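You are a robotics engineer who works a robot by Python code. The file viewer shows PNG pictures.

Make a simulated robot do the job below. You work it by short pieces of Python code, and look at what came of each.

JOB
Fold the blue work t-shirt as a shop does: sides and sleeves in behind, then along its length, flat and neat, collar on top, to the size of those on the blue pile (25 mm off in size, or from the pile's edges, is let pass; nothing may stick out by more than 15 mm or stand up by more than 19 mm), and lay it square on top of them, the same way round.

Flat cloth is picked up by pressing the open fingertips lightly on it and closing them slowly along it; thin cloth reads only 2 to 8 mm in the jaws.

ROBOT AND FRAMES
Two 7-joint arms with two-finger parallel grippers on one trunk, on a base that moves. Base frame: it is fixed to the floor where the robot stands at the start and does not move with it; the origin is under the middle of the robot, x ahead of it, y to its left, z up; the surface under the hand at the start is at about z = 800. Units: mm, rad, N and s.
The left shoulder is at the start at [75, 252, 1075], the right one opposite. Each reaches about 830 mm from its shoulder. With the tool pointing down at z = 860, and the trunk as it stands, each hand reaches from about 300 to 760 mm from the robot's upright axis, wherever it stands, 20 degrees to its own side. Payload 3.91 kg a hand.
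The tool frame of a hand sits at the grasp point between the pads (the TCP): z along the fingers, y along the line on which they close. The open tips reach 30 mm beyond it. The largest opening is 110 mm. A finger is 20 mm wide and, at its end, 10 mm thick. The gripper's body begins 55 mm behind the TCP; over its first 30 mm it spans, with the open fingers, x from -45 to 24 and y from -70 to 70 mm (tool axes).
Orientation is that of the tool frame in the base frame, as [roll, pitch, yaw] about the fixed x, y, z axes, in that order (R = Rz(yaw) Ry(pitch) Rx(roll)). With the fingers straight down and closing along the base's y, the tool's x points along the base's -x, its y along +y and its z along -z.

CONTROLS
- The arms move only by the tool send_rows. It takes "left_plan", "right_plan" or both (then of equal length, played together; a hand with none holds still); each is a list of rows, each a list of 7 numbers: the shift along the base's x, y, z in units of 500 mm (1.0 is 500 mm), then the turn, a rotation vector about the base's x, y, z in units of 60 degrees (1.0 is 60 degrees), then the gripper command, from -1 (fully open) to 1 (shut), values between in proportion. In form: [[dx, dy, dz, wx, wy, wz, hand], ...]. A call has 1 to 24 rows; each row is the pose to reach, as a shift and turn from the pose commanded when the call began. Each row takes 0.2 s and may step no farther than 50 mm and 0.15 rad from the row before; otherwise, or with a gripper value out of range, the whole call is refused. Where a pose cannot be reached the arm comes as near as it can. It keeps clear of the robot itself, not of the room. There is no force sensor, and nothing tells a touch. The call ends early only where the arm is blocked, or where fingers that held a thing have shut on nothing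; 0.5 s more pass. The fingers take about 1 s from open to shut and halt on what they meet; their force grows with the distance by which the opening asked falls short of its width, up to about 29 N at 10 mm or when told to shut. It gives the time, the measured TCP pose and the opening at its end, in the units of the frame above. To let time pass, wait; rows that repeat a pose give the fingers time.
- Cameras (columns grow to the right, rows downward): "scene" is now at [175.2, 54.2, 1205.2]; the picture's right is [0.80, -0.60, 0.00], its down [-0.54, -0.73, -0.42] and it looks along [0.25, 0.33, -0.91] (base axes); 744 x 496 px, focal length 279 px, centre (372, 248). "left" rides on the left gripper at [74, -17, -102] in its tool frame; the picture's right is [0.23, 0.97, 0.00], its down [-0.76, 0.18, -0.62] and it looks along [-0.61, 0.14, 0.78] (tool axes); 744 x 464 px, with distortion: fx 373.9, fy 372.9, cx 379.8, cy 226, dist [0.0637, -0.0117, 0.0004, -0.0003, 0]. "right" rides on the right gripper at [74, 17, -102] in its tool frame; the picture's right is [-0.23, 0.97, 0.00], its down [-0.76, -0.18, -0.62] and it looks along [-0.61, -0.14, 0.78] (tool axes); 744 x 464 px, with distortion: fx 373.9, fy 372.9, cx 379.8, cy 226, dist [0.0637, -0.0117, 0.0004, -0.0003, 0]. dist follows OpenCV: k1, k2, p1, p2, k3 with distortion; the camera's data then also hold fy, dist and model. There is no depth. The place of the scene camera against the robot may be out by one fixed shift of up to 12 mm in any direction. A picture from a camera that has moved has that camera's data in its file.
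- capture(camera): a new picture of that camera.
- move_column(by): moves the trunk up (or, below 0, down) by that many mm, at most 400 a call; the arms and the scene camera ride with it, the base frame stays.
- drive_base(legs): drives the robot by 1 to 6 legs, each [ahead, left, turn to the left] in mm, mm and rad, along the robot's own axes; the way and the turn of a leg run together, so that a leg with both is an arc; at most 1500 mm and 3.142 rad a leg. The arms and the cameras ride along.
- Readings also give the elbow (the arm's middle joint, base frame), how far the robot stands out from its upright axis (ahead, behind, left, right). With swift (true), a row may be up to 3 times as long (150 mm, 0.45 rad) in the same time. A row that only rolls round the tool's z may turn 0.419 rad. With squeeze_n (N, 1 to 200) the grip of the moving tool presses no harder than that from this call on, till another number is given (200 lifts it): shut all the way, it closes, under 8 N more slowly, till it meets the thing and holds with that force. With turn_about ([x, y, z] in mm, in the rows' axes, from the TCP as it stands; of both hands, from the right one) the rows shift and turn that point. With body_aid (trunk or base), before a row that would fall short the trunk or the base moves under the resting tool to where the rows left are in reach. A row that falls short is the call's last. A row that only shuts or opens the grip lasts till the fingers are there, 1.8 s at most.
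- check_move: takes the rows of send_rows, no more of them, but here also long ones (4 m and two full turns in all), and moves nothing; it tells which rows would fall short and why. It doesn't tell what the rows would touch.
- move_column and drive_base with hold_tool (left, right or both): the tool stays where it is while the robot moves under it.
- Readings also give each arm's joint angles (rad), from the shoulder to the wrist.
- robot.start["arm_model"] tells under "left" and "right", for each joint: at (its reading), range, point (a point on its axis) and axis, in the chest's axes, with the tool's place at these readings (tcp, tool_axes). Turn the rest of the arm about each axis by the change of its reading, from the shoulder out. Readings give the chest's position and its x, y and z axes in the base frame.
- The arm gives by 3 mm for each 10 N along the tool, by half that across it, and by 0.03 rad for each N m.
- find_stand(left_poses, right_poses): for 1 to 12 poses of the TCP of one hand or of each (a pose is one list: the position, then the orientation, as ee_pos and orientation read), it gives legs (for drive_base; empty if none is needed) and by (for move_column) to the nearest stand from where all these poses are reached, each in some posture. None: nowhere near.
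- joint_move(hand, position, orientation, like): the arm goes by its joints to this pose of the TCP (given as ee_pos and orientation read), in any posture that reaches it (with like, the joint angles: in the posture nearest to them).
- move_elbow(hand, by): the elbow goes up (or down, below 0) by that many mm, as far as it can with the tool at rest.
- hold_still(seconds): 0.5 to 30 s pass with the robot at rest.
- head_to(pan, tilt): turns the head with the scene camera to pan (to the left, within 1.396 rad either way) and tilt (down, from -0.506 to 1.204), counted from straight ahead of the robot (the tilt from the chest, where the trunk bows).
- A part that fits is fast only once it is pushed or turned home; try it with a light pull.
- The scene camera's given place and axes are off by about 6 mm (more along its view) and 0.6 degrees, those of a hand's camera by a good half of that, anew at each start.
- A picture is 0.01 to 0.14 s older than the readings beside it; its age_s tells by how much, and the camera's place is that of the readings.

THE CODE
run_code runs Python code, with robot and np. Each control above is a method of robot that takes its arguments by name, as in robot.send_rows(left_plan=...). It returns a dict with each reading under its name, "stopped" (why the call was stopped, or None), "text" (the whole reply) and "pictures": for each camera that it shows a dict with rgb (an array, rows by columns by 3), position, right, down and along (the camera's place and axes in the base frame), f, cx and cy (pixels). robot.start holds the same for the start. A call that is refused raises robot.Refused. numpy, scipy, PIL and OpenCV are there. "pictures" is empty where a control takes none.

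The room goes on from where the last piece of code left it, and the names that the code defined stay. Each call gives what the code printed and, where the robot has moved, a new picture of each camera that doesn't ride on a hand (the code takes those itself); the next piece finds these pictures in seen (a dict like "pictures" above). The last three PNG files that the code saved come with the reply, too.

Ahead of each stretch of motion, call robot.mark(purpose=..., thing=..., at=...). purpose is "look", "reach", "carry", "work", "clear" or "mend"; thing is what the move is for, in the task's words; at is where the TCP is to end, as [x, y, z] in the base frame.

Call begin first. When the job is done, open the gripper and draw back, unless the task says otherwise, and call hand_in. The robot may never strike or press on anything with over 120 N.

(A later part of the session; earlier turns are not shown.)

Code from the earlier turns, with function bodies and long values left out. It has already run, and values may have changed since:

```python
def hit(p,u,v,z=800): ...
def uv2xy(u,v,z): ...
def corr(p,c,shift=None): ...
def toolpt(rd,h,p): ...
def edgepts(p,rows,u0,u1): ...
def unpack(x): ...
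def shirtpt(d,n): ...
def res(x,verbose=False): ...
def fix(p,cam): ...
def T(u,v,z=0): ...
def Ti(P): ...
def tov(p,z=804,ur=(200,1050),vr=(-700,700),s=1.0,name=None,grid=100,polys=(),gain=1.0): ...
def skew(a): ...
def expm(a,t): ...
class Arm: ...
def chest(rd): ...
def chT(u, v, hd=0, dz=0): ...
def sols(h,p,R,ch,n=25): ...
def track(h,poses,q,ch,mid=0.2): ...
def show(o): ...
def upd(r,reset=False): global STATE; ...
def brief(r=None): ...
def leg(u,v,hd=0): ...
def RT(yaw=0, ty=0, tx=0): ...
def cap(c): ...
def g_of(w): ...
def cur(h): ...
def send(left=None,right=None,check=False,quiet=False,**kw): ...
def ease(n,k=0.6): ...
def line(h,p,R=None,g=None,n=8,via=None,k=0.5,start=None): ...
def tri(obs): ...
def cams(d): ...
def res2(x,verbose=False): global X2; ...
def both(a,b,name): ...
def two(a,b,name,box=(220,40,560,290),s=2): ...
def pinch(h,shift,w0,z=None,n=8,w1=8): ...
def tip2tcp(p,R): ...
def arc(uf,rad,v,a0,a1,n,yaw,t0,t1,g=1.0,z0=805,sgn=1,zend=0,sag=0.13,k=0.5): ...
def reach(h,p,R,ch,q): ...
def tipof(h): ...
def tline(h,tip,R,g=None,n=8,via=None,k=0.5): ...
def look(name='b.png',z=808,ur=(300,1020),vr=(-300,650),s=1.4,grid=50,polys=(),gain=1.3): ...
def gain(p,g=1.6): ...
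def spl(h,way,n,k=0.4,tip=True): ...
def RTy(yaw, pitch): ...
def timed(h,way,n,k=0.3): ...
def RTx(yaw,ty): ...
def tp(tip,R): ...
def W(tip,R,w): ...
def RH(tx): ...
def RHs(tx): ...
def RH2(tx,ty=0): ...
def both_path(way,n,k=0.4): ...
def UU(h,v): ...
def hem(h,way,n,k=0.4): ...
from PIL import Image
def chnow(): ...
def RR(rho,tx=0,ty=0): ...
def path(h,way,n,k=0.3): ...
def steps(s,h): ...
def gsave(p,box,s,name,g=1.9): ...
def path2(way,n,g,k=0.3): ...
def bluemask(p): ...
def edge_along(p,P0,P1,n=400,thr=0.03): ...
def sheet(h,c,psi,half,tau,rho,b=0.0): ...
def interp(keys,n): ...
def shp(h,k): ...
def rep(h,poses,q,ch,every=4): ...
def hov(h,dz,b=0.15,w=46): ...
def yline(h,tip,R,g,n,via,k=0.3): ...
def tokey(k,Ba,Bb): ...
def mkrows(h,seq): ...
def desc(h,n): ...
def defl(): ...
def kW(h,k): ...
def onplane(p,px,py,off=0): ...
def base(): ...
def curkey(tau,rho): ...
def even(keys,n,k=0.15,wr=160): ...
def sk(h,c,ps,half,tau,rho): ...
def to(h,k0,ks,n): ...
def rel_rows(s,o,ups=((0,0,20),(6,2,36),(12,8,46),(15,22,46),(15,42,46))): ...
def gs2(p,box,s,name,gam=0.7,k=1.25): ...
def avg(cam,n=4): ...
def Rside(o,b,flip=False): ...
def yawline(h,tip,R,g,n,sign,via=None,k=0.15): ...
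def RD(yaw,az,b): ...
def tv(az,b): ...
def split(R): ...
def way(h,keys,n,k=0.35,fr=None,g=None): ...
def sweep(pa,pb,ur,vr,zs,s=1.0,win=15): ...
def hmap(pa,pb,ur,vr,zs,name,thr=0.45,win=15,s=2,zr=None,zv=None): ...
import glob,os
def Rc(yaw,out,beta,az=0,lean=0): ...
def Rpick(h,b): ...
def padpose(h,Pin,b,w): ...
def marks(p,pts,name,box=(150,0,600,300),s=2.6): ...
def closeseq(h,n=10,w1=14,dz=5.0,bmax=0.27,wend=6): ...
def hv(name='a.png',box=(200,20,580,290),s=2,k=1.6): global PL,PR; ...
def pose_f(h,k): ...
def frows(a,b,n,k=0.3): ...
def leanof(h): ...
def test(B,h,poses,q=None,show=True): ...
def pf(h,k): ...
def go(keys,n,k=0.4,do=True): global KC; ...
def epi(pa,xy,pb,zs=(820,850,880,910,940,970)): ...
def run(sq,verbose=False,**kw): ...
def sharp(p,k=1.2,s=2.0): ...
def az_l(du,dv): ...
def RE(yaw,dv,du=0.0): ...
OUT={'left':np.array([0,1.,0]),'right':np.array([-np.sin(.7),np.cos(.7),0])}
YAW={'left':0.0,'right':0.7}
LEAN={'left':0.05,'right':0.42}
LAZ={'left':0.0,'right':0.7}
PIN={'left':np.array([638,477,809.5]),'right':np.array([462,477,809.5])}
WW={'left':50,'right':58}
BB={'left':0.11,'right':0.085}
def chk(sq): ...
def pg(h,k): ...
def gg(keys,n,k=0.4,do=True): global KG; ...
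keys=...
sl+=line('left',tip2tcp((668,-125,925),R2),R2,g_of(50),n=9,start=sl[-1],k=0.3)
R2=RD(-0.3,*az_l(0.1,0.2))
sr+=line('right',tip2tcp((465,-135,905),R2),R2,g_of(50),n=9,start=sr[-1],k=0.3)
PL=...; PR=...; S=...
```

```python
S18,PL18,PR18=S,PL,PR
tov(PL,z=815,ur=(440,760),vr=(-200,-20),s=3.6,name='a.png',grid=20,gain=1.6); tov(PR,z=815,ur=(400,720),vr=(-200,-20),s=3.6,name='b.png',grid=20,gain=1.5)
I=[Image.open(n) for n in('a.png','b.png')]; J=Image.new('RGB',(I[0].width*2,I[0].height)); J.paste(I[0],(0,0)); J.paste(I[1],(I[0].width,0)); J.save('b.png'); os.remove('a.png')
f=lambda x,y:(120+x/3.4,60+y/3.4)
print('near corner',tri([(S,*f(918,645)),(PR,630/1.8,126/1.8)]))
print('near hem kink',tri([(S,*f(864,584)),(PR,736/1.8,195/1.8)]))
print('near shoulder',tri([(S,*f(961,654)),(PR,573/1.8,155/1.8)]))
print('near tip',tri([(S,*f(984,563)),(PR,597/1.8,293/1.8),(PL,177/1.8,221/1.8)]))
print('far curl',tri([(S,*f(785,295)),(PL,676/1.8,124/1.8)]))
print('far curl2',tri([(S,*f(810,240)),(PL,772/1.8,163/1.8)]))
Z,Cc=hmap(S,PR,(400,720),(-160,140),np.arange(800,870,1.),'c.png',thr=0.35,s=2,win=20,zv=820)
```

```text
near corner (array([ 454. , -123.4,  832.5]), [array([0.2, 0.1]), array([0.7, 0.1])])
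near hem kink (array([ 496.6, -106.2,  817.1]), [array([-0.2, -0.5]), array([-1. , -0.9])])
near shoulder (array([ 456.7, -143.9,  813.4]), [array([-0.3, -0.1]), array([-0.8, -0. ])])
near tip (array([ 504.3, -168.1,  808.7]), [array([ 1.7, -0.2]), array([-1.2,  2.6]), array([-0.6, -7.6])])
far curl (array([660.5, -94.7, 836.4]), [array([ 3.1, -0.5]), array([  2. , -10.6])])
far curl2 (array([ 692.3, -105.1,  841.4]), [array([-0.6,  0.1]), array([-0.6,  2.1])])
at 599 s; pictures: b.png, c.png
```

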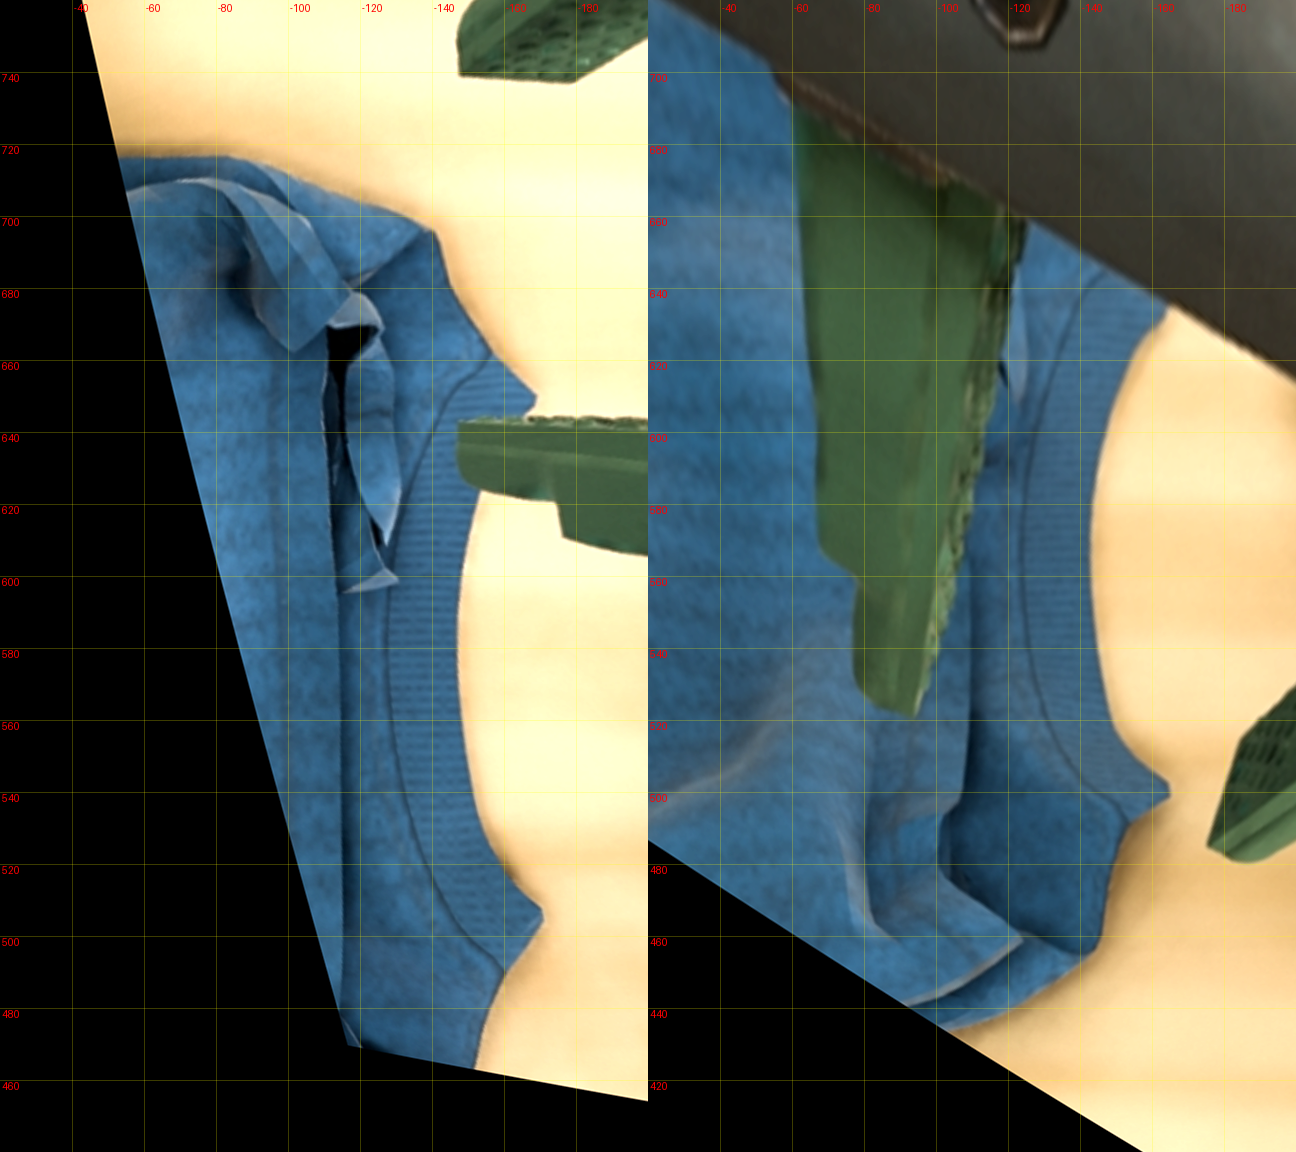

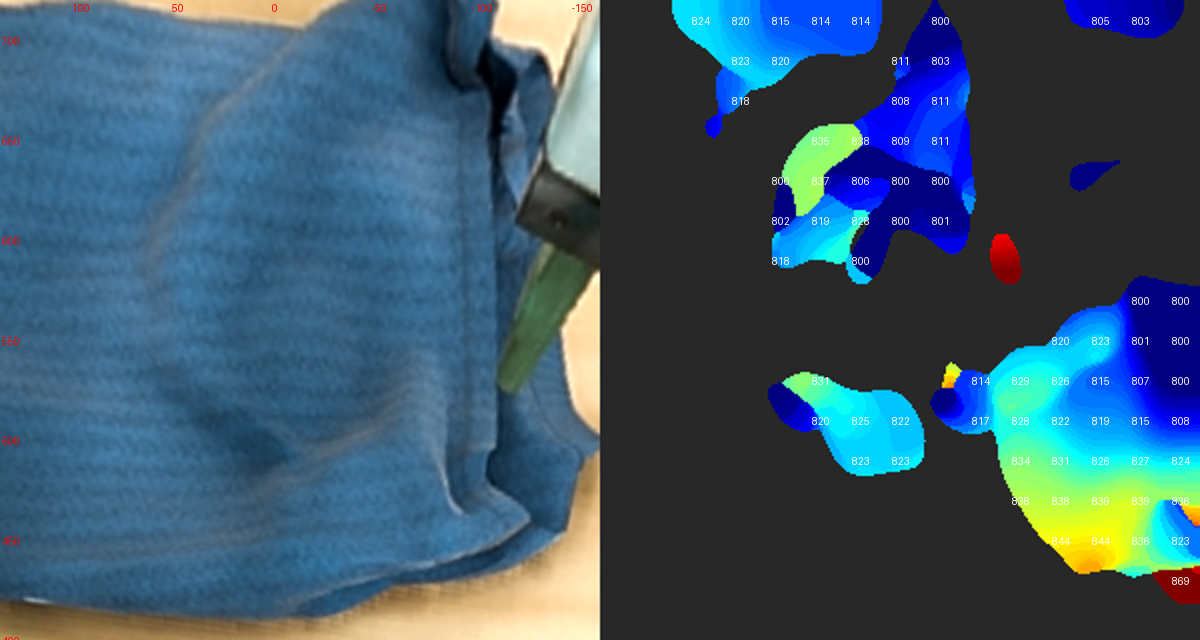

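```python
Rs=RD(-2.0,0,0.1)
robot.mark(purpose='work',thing='far hem corner of the blue t-shirt: stroke flat',at=list(T(712,-118,850)))
s=spl('left',[((640,-84,870),Rs,g_of(12)),((638,-82,832),Rs,g_of(12))],7,k=0.3)
s+=[W(p,Rs,12) for p in((643,-84,826),(652,-88,825),(663,-93,825),(674,-98,824),(685,-103,823),(696,-108,821),(706,-113,819),(714,-117,819),(716,-118,832))]
R2=RD(-2.6,*az_l(0.1,0.1)); s+=line('left',tip2tcp((672,-122,885),R2),R2,g_of(60),n=7,start=s[-1],via=s[-1][0]+[0,0,50],k=0.3)
if run({'left':s}):
    PL=avg('left',4); S=avg('scene',4); gsave(PL,(0,0,744,400),1.8,'a.png'); gsave(S,(120,60,480,330),3.4,'c.png')
```

```text
t 604.4 stopped None base [ 73.7 -23.6] -0.199 chest [133.9, -14.8, 1082.1]
  left [ 668.2 -125.7  915.3] rot [ 0.172  0.094 -2.599] w 59.8 q [2.154, 0.077, -1.513, 1.124, 1.44, -1.698, -1.372] elb [ 522.  136. 1083.]
  right [ 461.3 -141.6  934.4] rot [ 0.215 -0.071 -0.302] w 51.1 q [1.934, 0.449, -1.215, 2.122, -1.653, 1.677, -1.41] elb [ 376. -465. 1023.]
at 604 s; pictures: scene, a.png, c.png
```

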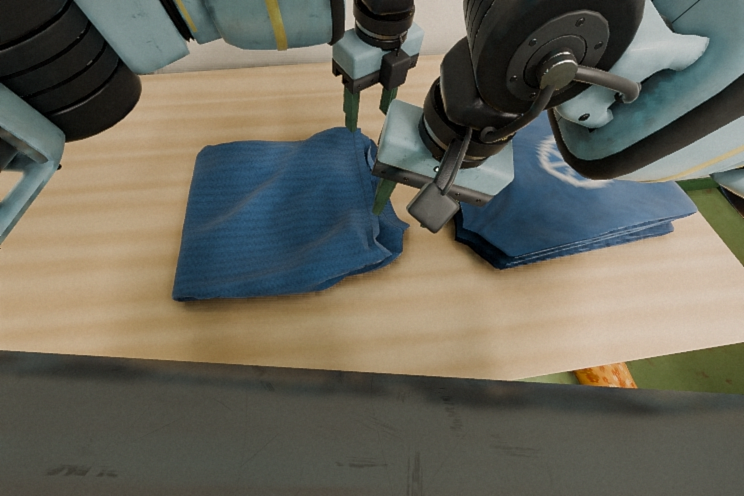

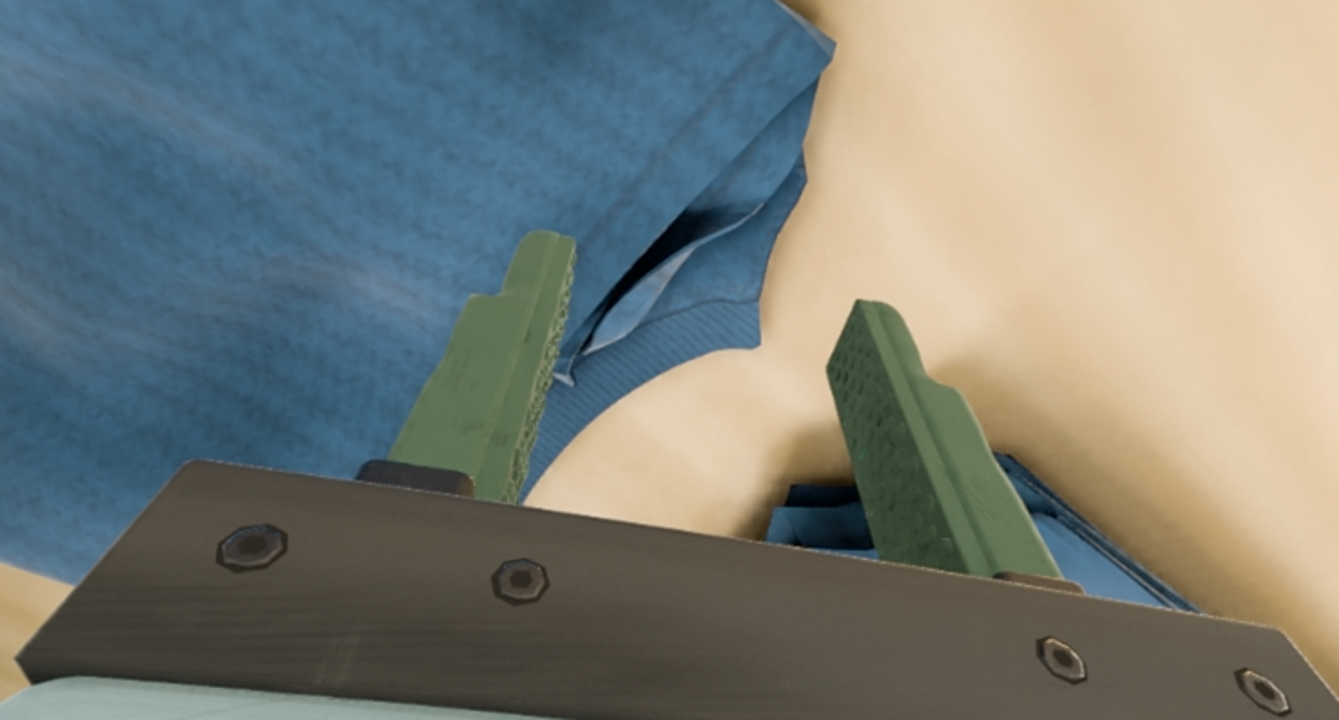

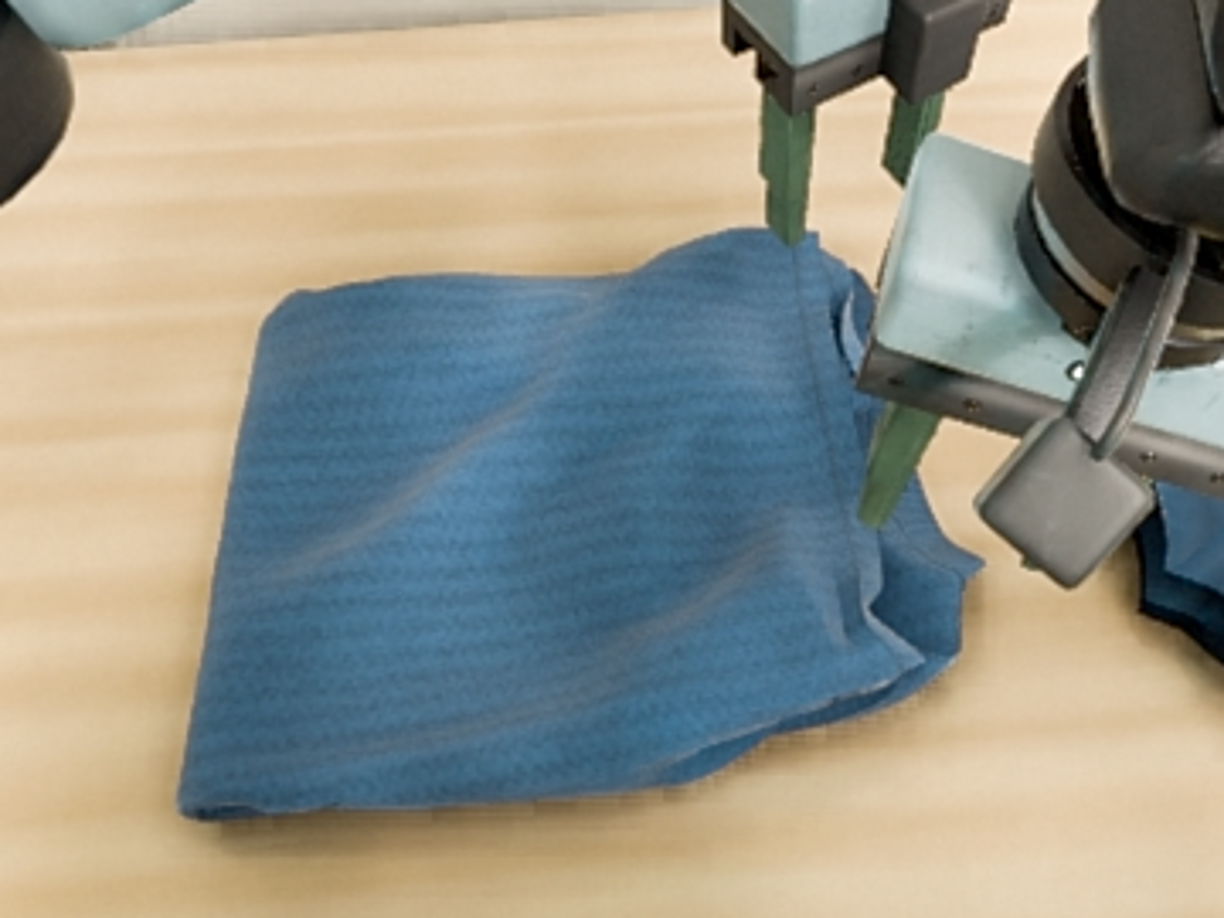

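```python
print(OUT,YAW,LEAN,LAZ,PIN,WW,BB)
brief()
```

```text
{'left': array([0., 1., 0.]), 'right': array([-0.717,  0.697,  0.   ])} {'left': 0.0, 'right': 0.8} {'left': 0.05, 'right': 0.47} {'left': 0.0, 'right': 0.8} {'left': array([634. , 474. , 809.3]), 'right': array([465. , 480. , 808.7])} {'left': 50, 'right': 58} {'left': 0.11, 'right': 0.085}
t 604.4 stopped None base [ 73.7 -23.6] -0.199 chest [133.9, -14.8, 1082.1]
  left [ 668.2 -125.7  915.3] rot [ 0.172  0.094 -2.599] w 59.8 q [2.154, 0.077, -1.513, 1.124, 1.44, -1.698, -1.372] elb [ 522.  136. 1083.]
  right [ 461.3 -141.6  934.4] rot [ 0.215 -0.071 -0.302] w 51.1 q [1.934, 0.449, -1.215, 2.122, -1.653, 1.677, -1.41] elb [ 376. -465. 1023.]
at 604 s; pictures: none, as the robot has not moved
```

```python
S=avg('scene',4); PL=avg('left',3); PR=avg('right',3)
gsave(S,(0,0,744,496),1.6,'a.png')
tov(S,z=825,ur=(350,800),vr=(-640,260),s=1.5,name='b.png',grid=50,gain=1.5)
f=lambda p:np.clip(255*(p['rgb']/255.)**0.7*1.2,0,255).astype(np.uint8)
Image.fromarray(np.hstack([f(PL),f(PR)])).save('c.png')
```

```text
at 604 s; pictures: a.png, b.png, c.png
```

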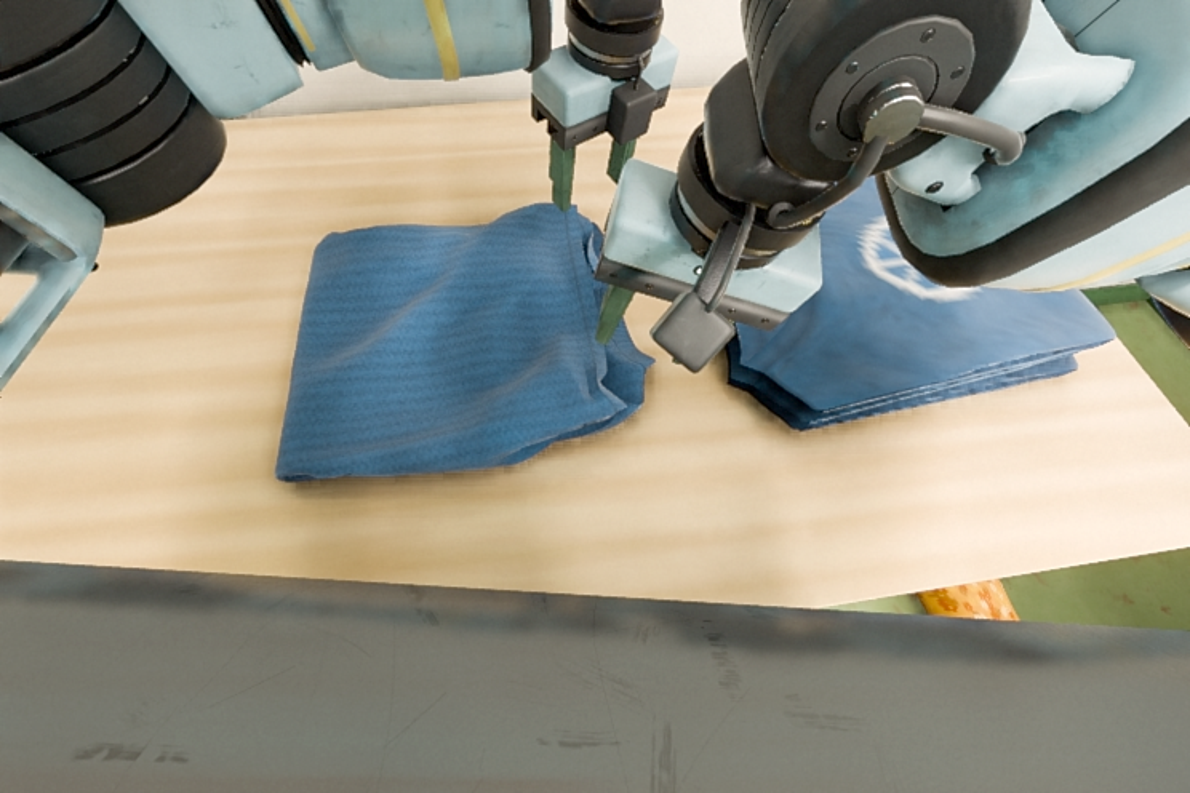

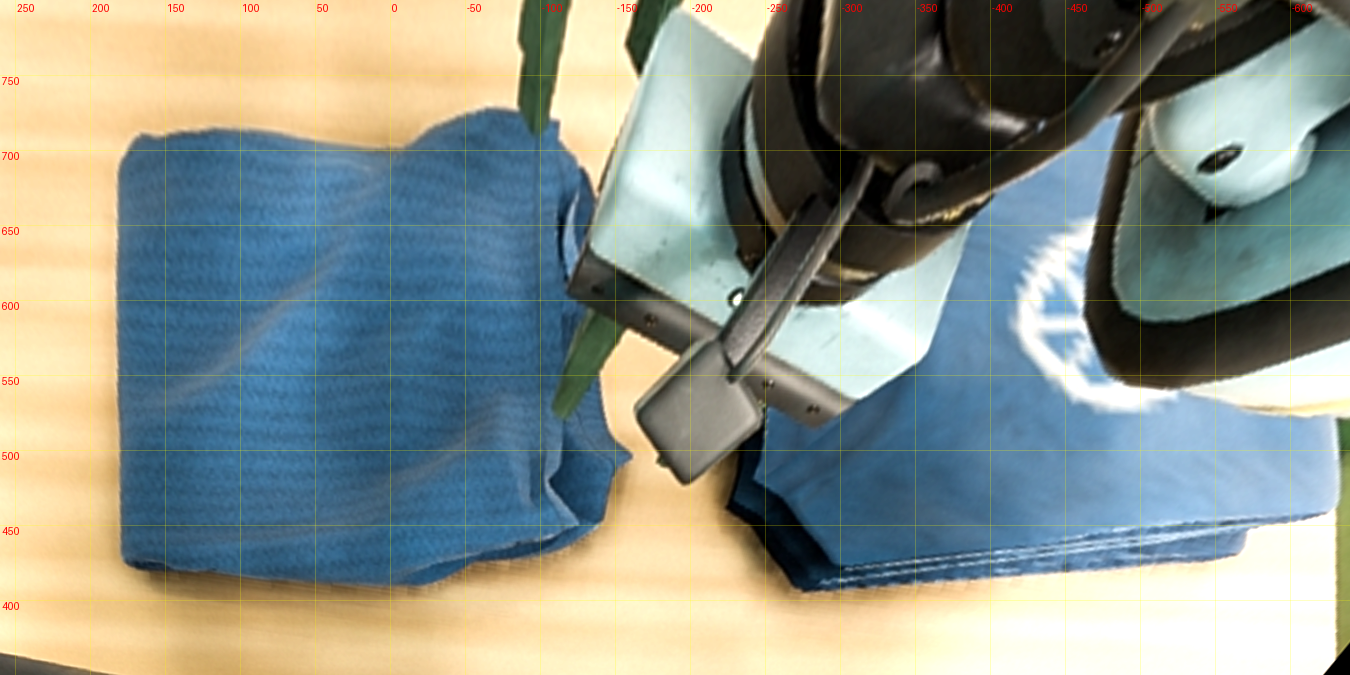

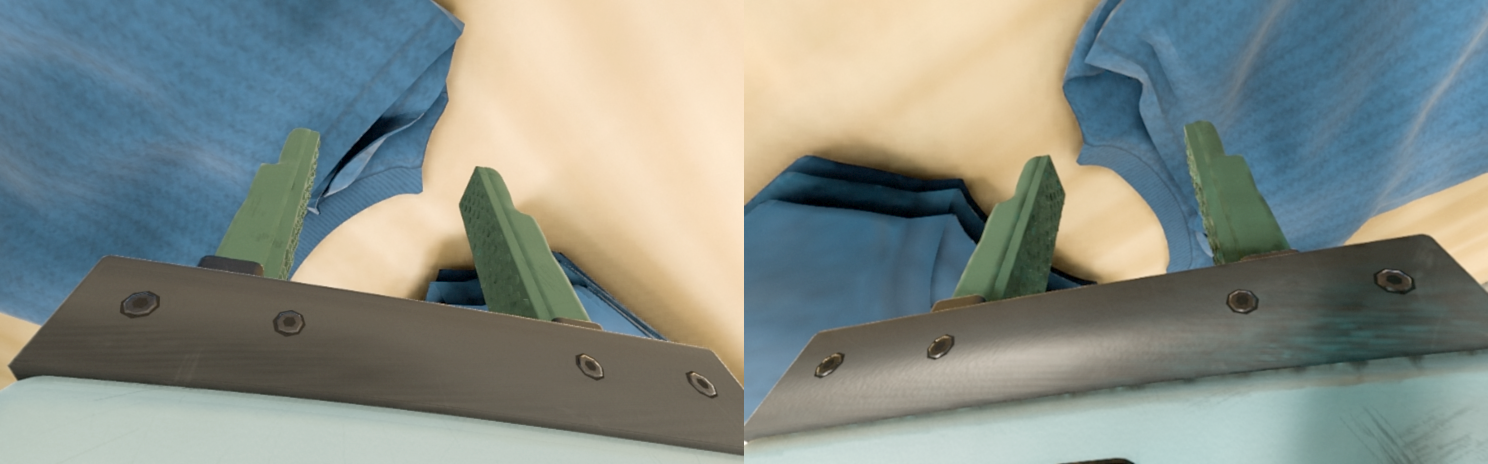

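```python
OUT={'left':np.array([np.sin(0.2),-np.cos(0.2),0]),'right':np.array([-np.sin(0.2),-np.cos(0.2),0])}
YAW={'left':-np.pi+0.2,'right':-0.2}
LEAN={'left':0.10,'right':0.05}; LAZ={'left':0.2,'right':np.pi-0.2}
PIN={'left':np.array([657,-84,811.]),'right':np.array([487,-82,809.])}
WW={'left':88,'right':82}; BB={'left':0.07,'right':0.07}
for h in OUT:
    a,R,g=padpose(h,PIN[h],BB[h],WW[h]); tip=a+30*R[:,2]
    print(h,tip.round(1),[(tip+s*R[:,1]*WW[h]/2).round(1) for s in(-1,1)],R[:,2].round(2))
    for a,R,g in closeseq(h,n=10,w1=22,dz=8.5,bmax=0.3,wend=12):
        w=(1-g)/2*110; tip=a+30*R[:,2]; print('  ',round(w),[(tip+s*R[:,1]*w/2).round(1) for s in(-1,1)])
marks(PL,[(657,-84,835),(657+17.5,-84-86,802),(650,-169,806),(696,-140,812)],'a.png',box=(100,0,700,464),s=2)
marks(PR,[(487,-82,835),(487-16,-82-80,802),(504,-168,806),(457,-144,812)],'b.png',box=(100,0,700,464),s=2)
```

```text
left [ 665.7 -127.   807.9] [array([657., -84., 811.]), array([ 674.4, -170. ,  804.8])] [ 0.08  0.09 -0.99]
   81 [array([657., -84., 811.]), array([ 673.1, -163.5,  804.2])]
   75 [array([657., -84., 811.]), array([ 671.8, -156.9,  803.2])]
   68 [array([657., -84., 811.]), array([ 670.5, -150.4,  803.3])]
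   62 [array([657., -84., 811.]), array([ 669.1, -143.9,  803.4])]
   55 [array([657., -84., 811.]), array([ 667.8, -137.4,  803.5])]
   48 [array([657., -84., 811.]), array([ 666.5, -130.9,  803.6])]
   42 [array([657., -84., 811.]), array([ 665.2, -124.3,  803.7])]
   35 [array([657., -84., 811.]), array([ 663.8, -117.8,  803.9])]
   29 [array([657., -84., 811.]), array([ 662.5, -111.2,  804.2])]
   22 [array([657., -84., 811.]), array([ 661.2, -104.6,  804.6])]
   0 [array([658.4, -91. , 809.1]), array([658.4, -91. , 809.1])]
   0 [array([658.4, -91. , 809.1]), array([658.4, -91. , 809.1])]
right [ 478.9 -122.1  806.1] [array([ 470.7, -162.2,  803.3]), array([487., -82., 809.])] [-0.04  0.08 -1.  ]
   76 [array([ 472. , -156.2,  802.4]), array([487., -82., 809.])]
   70 [array([ 473.2, -150.2,  801.3]), array([487., -82., 809.])]
   64 [array([ 474.4, -144.3,  801.3]), array([487., -82., 809.])]
   58 [array([ 475.6, -138.4,  801.4]), array([487., -82., 809.])]
   52 [array([ 476.8, -132.4,  801.5]), array([487., -82., 809.])]
   46 [array([ 478. , -126.5,  801.6]), array([487., -82., 809.])]
   40 [array([ 479.2, -120.6,  801.8]), array([487., -82., 809.])]
   34 [array([ 480.4, -114.6,  802. ]), array([487., -82., 809.])]
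   28 [array([ 481.6, -108.6,  802.2]), array([487., -82., 809.])]
   22 [array([ 482.8, -102.6,  802.6]), array([487., -82., 809.])]
   0 [array([485.6, -89. , 807.1]), array([485.6, -89. , 807.1])]
   0 [array([485.6, -89. , 807.1]), array([485.6, -89. , 807.1])]
at 604 s; pictures: a.png, b.png
```

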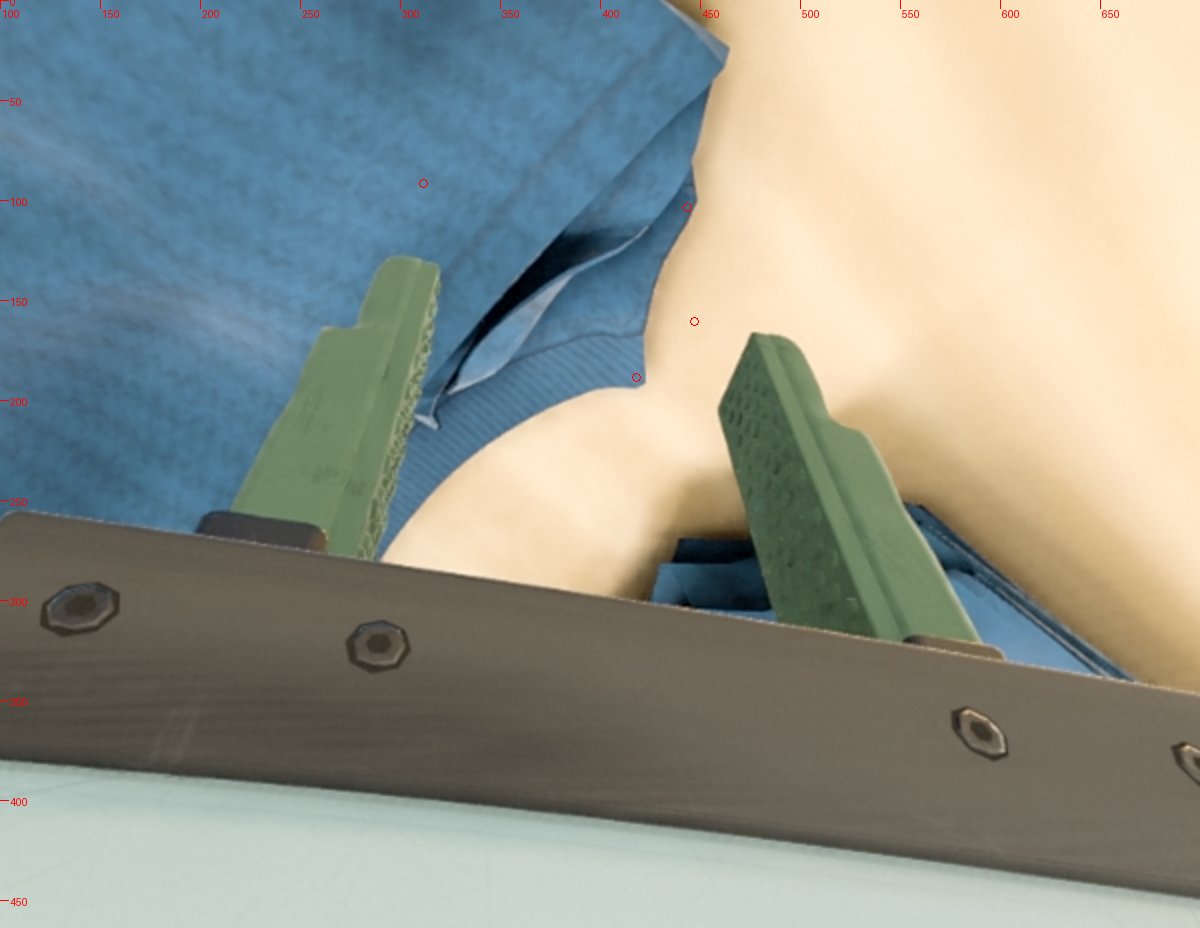

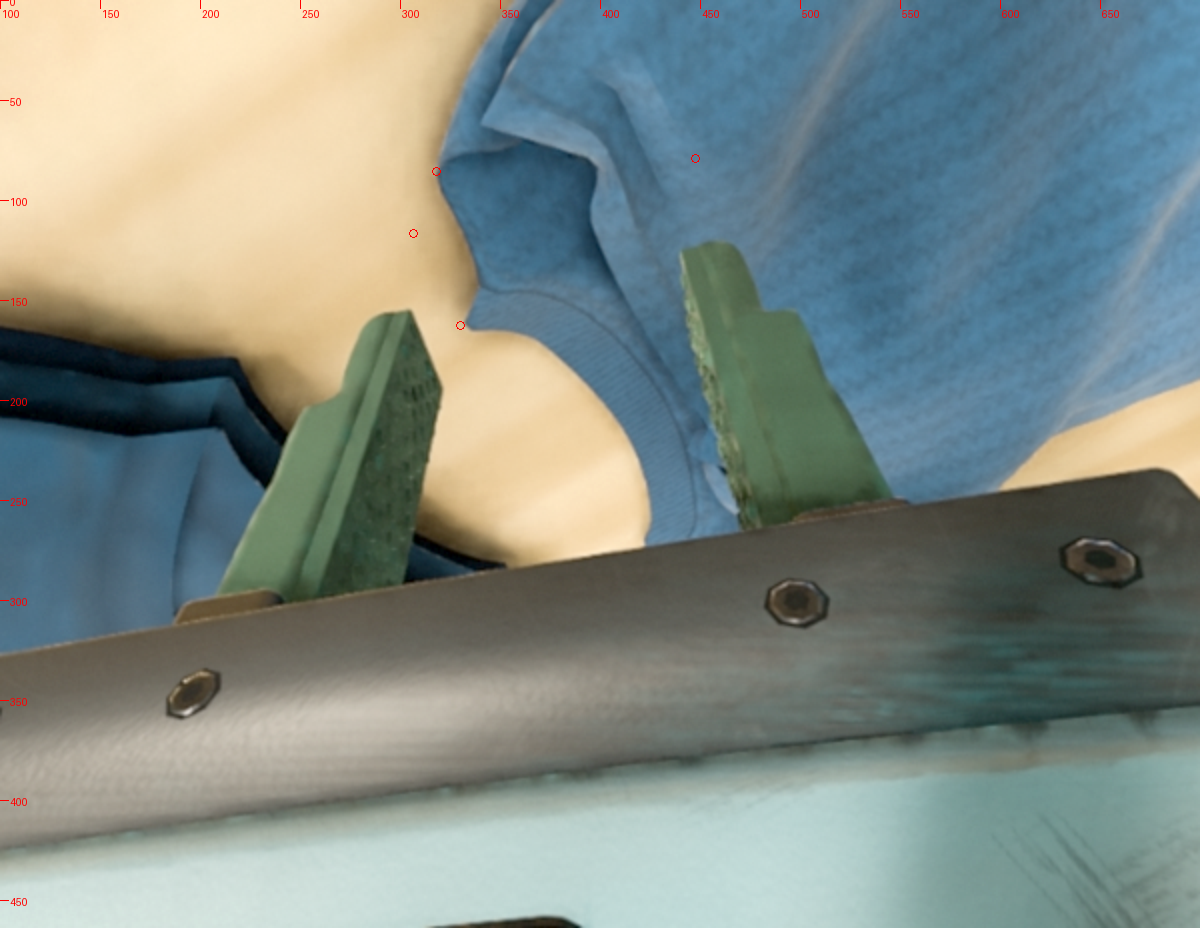

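```python
PIN={'left':np.array([659,-81,811.]),'right':np.array([481,-75,809.])}
WW={'left':90,'right':88}; BB={'left':0.065,'right':0.065}
sq={}
for h in OUT:
    a,R,g=padpose(h,PIN[h]+[0,0,38],BB[h],WW[h]); sq[h]=line(h,a,R,g,n=5,k=0.5)
    print(h,steps(sq[h],h))
    full=sq[h]+[padpose(h,PIN[h],BB[h],WW[h])]+closeseq(h,n=10,w1=22,dz=8.5,bmax=0.3,wend=12)
    print(chk({h:full})[:300])
robot.mark(purpose='reach',thing='collar end of the folded blue work t-shirt',at=[float(x) for x in T(*padpose('left',PIN['left'],BB['left'],WW['left'])[0])])
run(sq)
hv('a.png',box=(130,20,630,330),s=1.6)
```

```text
left [9.948 0.088]
every row is in reach
right [16.461  0.053]
every row is in reach
t 605.9 stopped None base [ 73.7 -23.6] -0.199 chest [134.0, -14.9, 1082.1]
  left [ 665.6 -128.7  876.1] rot [ 0.142  0.111 -2.939] w 89.6 q [2.089, 0.079, -1.532, 1.127, 1.414, -1.639, -1.703] elb [ 522.  137. 1061.]
  right [ 473.1 -120.5  874.2] rot [ 0.067  0.043 -0.199] w 88.5 q [1.894, 0.316, -1.353, 1.937, -1.679, 1.719, -1.552] elb [ 395. -424. 1003.]
Traceback (most recent call last):
  File "code241", line 12, in <module>
    hv('a.png',box=(130,20,630,330),s=1.6)
    ~~^^^^^^^^^^^^^^^^^^^^^^^^^^^^^^^^^^^^
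  File "code175", line 10, in hv
    PL=avg('left',2); PR=avg('right',2); f=lambda p:dict(p,rgb=np.clip(255*(p['rgb']/255.)**0.7*1.2,0,255).astype(np.uint8)); two(f(PL),f(PR),name,box,s)
                                                                                                                              ~~~^^^^^^^^^^^^^^^^^^^^^^^^
  File "code21", line 5, in two
    Image.fromarray(np.hstack([np.array(Image.fromarray(p['rgb']).crop(box).resize(((box[2]-box[0])*s,(box[3]-box[1])*s),Image.BICUBIC)) for p in(a,b)])).save(name)
                                        ~~~~~~~~~~~~~~~~~~~~~~~~~~~~~~~~~~~~~~~~~~^^^^^^^^^^^^^^^^^^^^^^^^^^^^^^^^^^^^^^^^^^^^^^^^^^^^^
TypeError: 'float' object cannot be interpreted as an integer
at 606 s; pictures: scene
```

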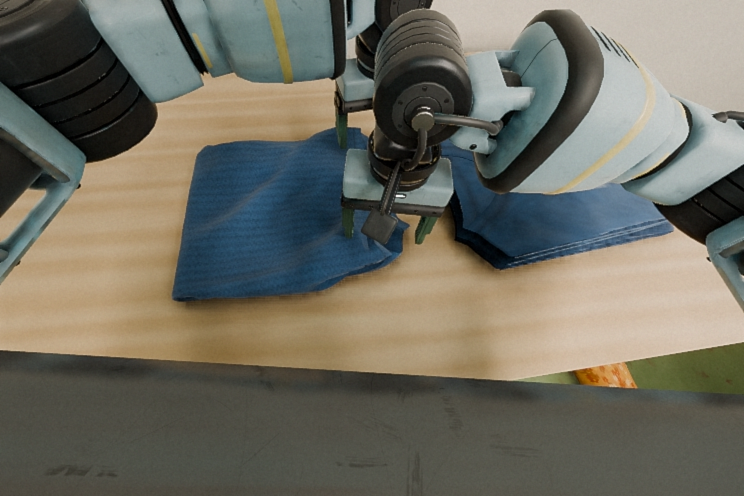

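```python
def padpts(h):
    a,R,g=padpose(h,PIN[h],BB[h],WW[h]); tip=a+30*R[:,2]; y=R[:,1]*np.sign(R[:,1]@OUT[h]); o=tip+y*WW[h]/2
    return [o+s*R[:,0]*10 for s in(-1,1)]+[np.r_[PIN[h][:2],833]+s*R[:,0]*10 for s in(-1,1)]
marks(PL,padpts('left'),'a.png',box=(130,0,630,330),s=2.2)
marks(PR,padpts('right'),'b.png',box=(130,0,630,330),s=2.2)
```

```text
at 606 s; pictures: a.png, b.png
```

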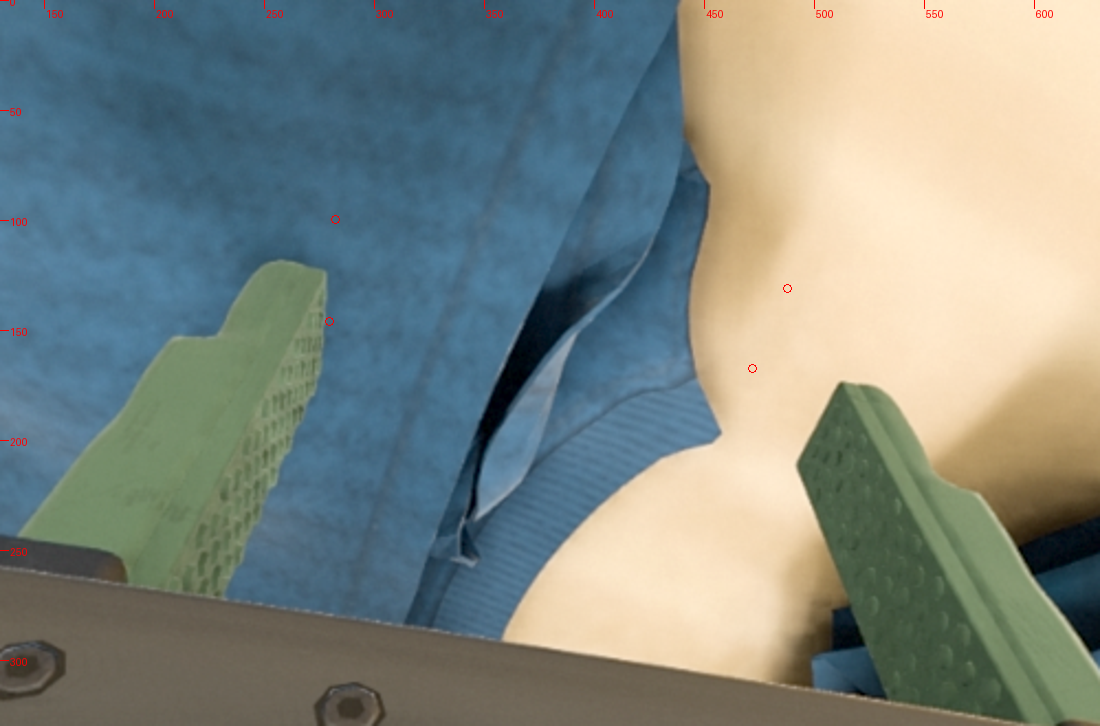

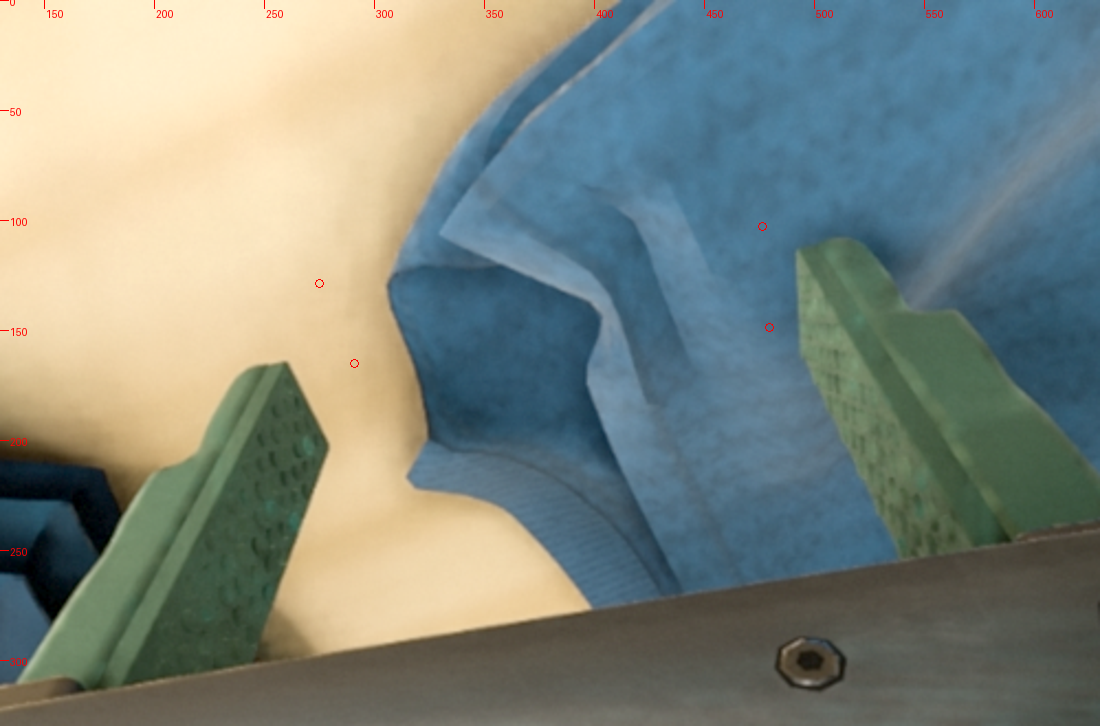

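```python
PIN['left']=np.array([659,-79,811.]); PIN['right']=np.array([481,-74,809.])
run({h:desc(h,5) for h in OUT}); defl()
hv('a.png',box=(130,0,630,330),s=2)
```

```text
t 607.4 stopped None base [ 73.7 -23.6] -0.199 chest [133.7, -14.9, 1082.6]
  left [ 664.9 -126.1  839.1] rot [ 0.141  0.116 -2.937] w 89.6 q [2.042, 0.082, -1.58, 1.126, 1.393, -1.576, -1.698] elb [ 521.  138. 1044.]
  right [ 472.9 -119.3  837.1] rot [ 0.073  0.04  -0.199] w 88.5 q [1.834, 0.323, -1.403, 1.927, -1.756, 1.663, -1.574] elb [ 388. -425.  984.]
left defl [-0.4 -0.6  1.2] pads [array([658.5, -79.7, 812.4]), array([ 676.6, -167.3,  806.3])]
right defl [-0.5 -0.1  1.1] pads [array([ 463.1, -160.3,  804.2]), array([480.7, -73.8, 810.2])]
at 608 s; pictures: scene, a.png
```

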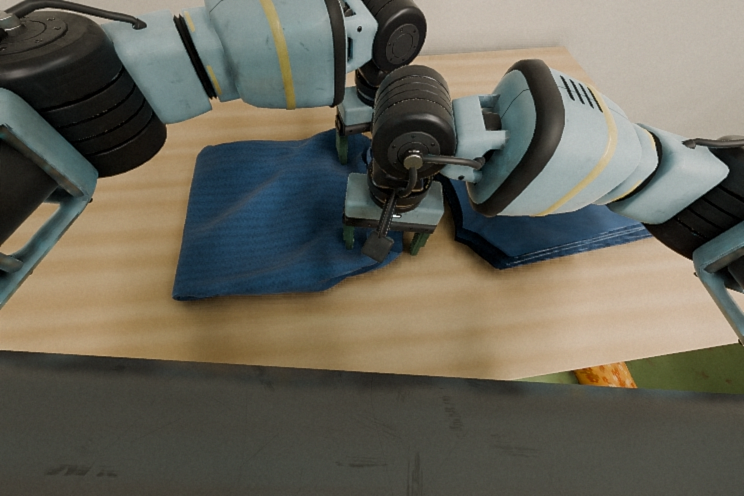

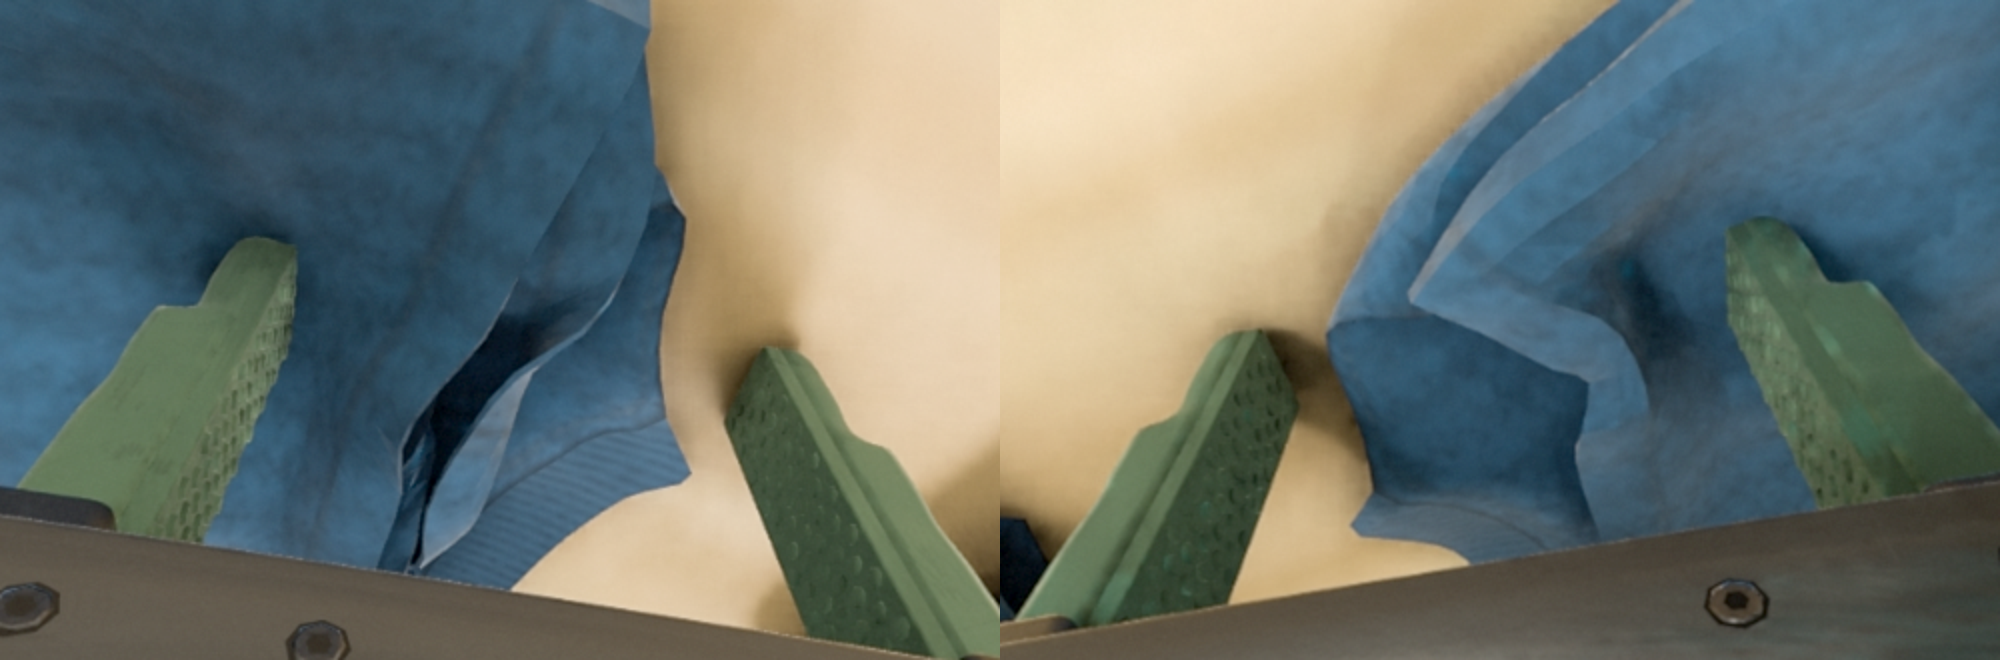

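```python
PIN['left'][2]=810.5; PIN['right'][2]=808.5
CS={'left':closeseq('left',n=12,w1=22,dz=7.3,bmax=0.28,wend=12),'right':closeseq('right',n=12,w1=22,dz=8.0,bmax=0.28,wend=12)}
run({h:CS[h][:7] for h in OUT}); defl()
hv('a.png',box=(130,0,630,330),s=2)
```

```text
t 609.7 stopped None base [ 73.7 -23.6] -0.199 chest [133.6, -15.2, 1082.5]
  left [ 661.9 -110.1  839.4] rot [ 0.128  0.185 -2.936] w 50.8 q [2.046, 0.106, -1.587, 1.157, 1.398, -1.62, -1.693] elb [ 523.  146. 1045.]
  right [ 476.5 -103.4  835.8] rot [ 0.149  0.035 -0.196] w 49.0 q [1.808, 0.314, -1.384, 1.918, -1.773, 1.606, -1.585] elb [ 388. -422.  976.]
left defl [ 0.1 -2.4  2.5] pads [array([659. , -81.5, 812.7]), array([ 669.2, -130.9,  806.8])]
right defl [-0.3 -0.9  1.1] pads [array([ 471. , -122.6,  802.6]), array([480.7, -75.1, 809.7])]
at 610 s; pictures: scene, a.png
```

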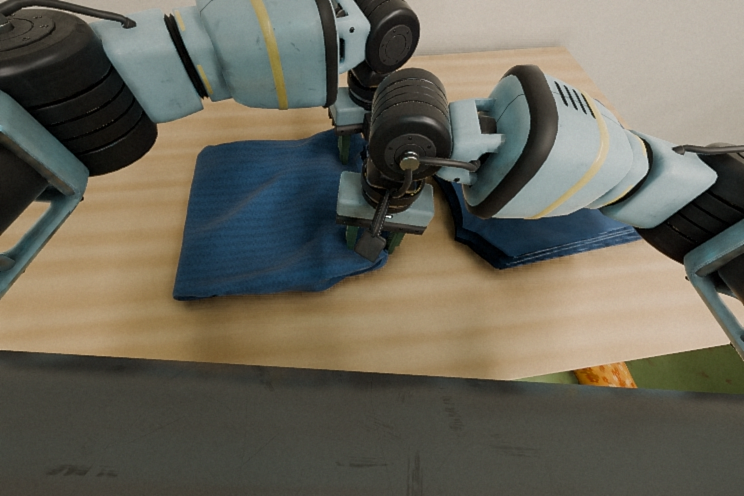

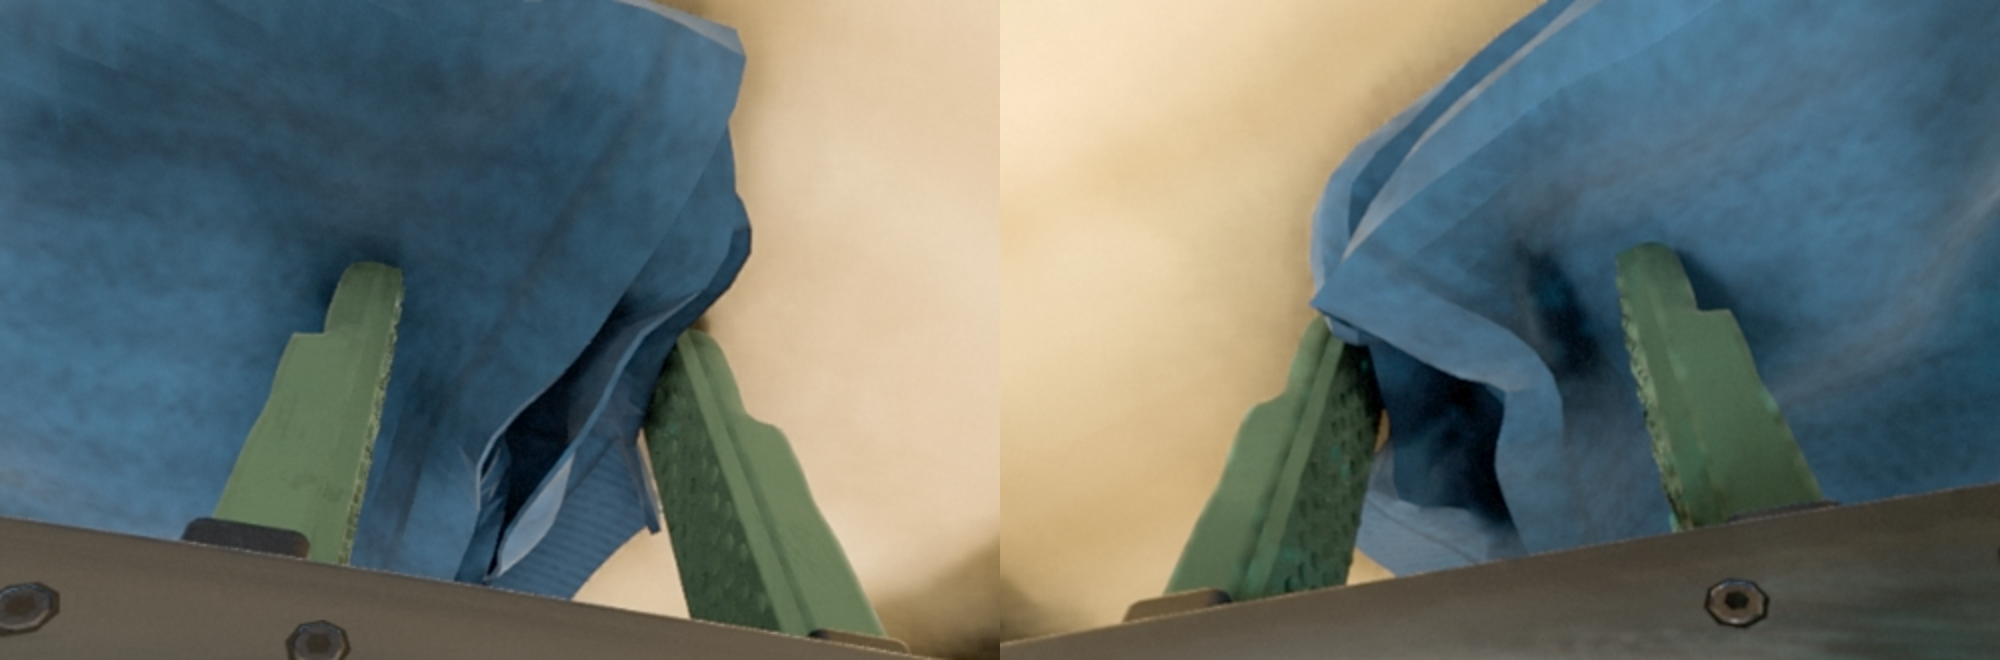

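```python
run({h:CS[h][7:] for h in OUT}); defl()
hv('a.png',box=(130,0,630,330),s=2)
```

```text
t 611.8 stopped None base [ 73.7 -23.6] -0.199 chest [133.3, -14.8, 1082.5]
  left [658.7 -95.1 840. ] rot [ 0.101  0.431 -2.924] w 7.7 q [2.059, 0.047, -1.634, 1.07, 1.407, -1.747, -1.738] elb [ 519.  126. 1049.]
  right [479.1 -90.2 837.8] rot [ 0.286  0.019 -0.19 ] w 8.8 q [1.763, 0.344, -1.344, 1.943, -1.796, 1.501, -1.614] elb [ 379. -431.  964.]
left defl [-0.4 -0.3  2.6] pads [array([659.2, -82.7, 812.4]), array([660.7, -89.9, 810.3])]
right defl [-0.3 -0.8  2.3] pads [array([478.5, -85.9, 807.8]), array([480.2, -77.6, 810.2])]
at 612 s; pictures: scene, a.png
```

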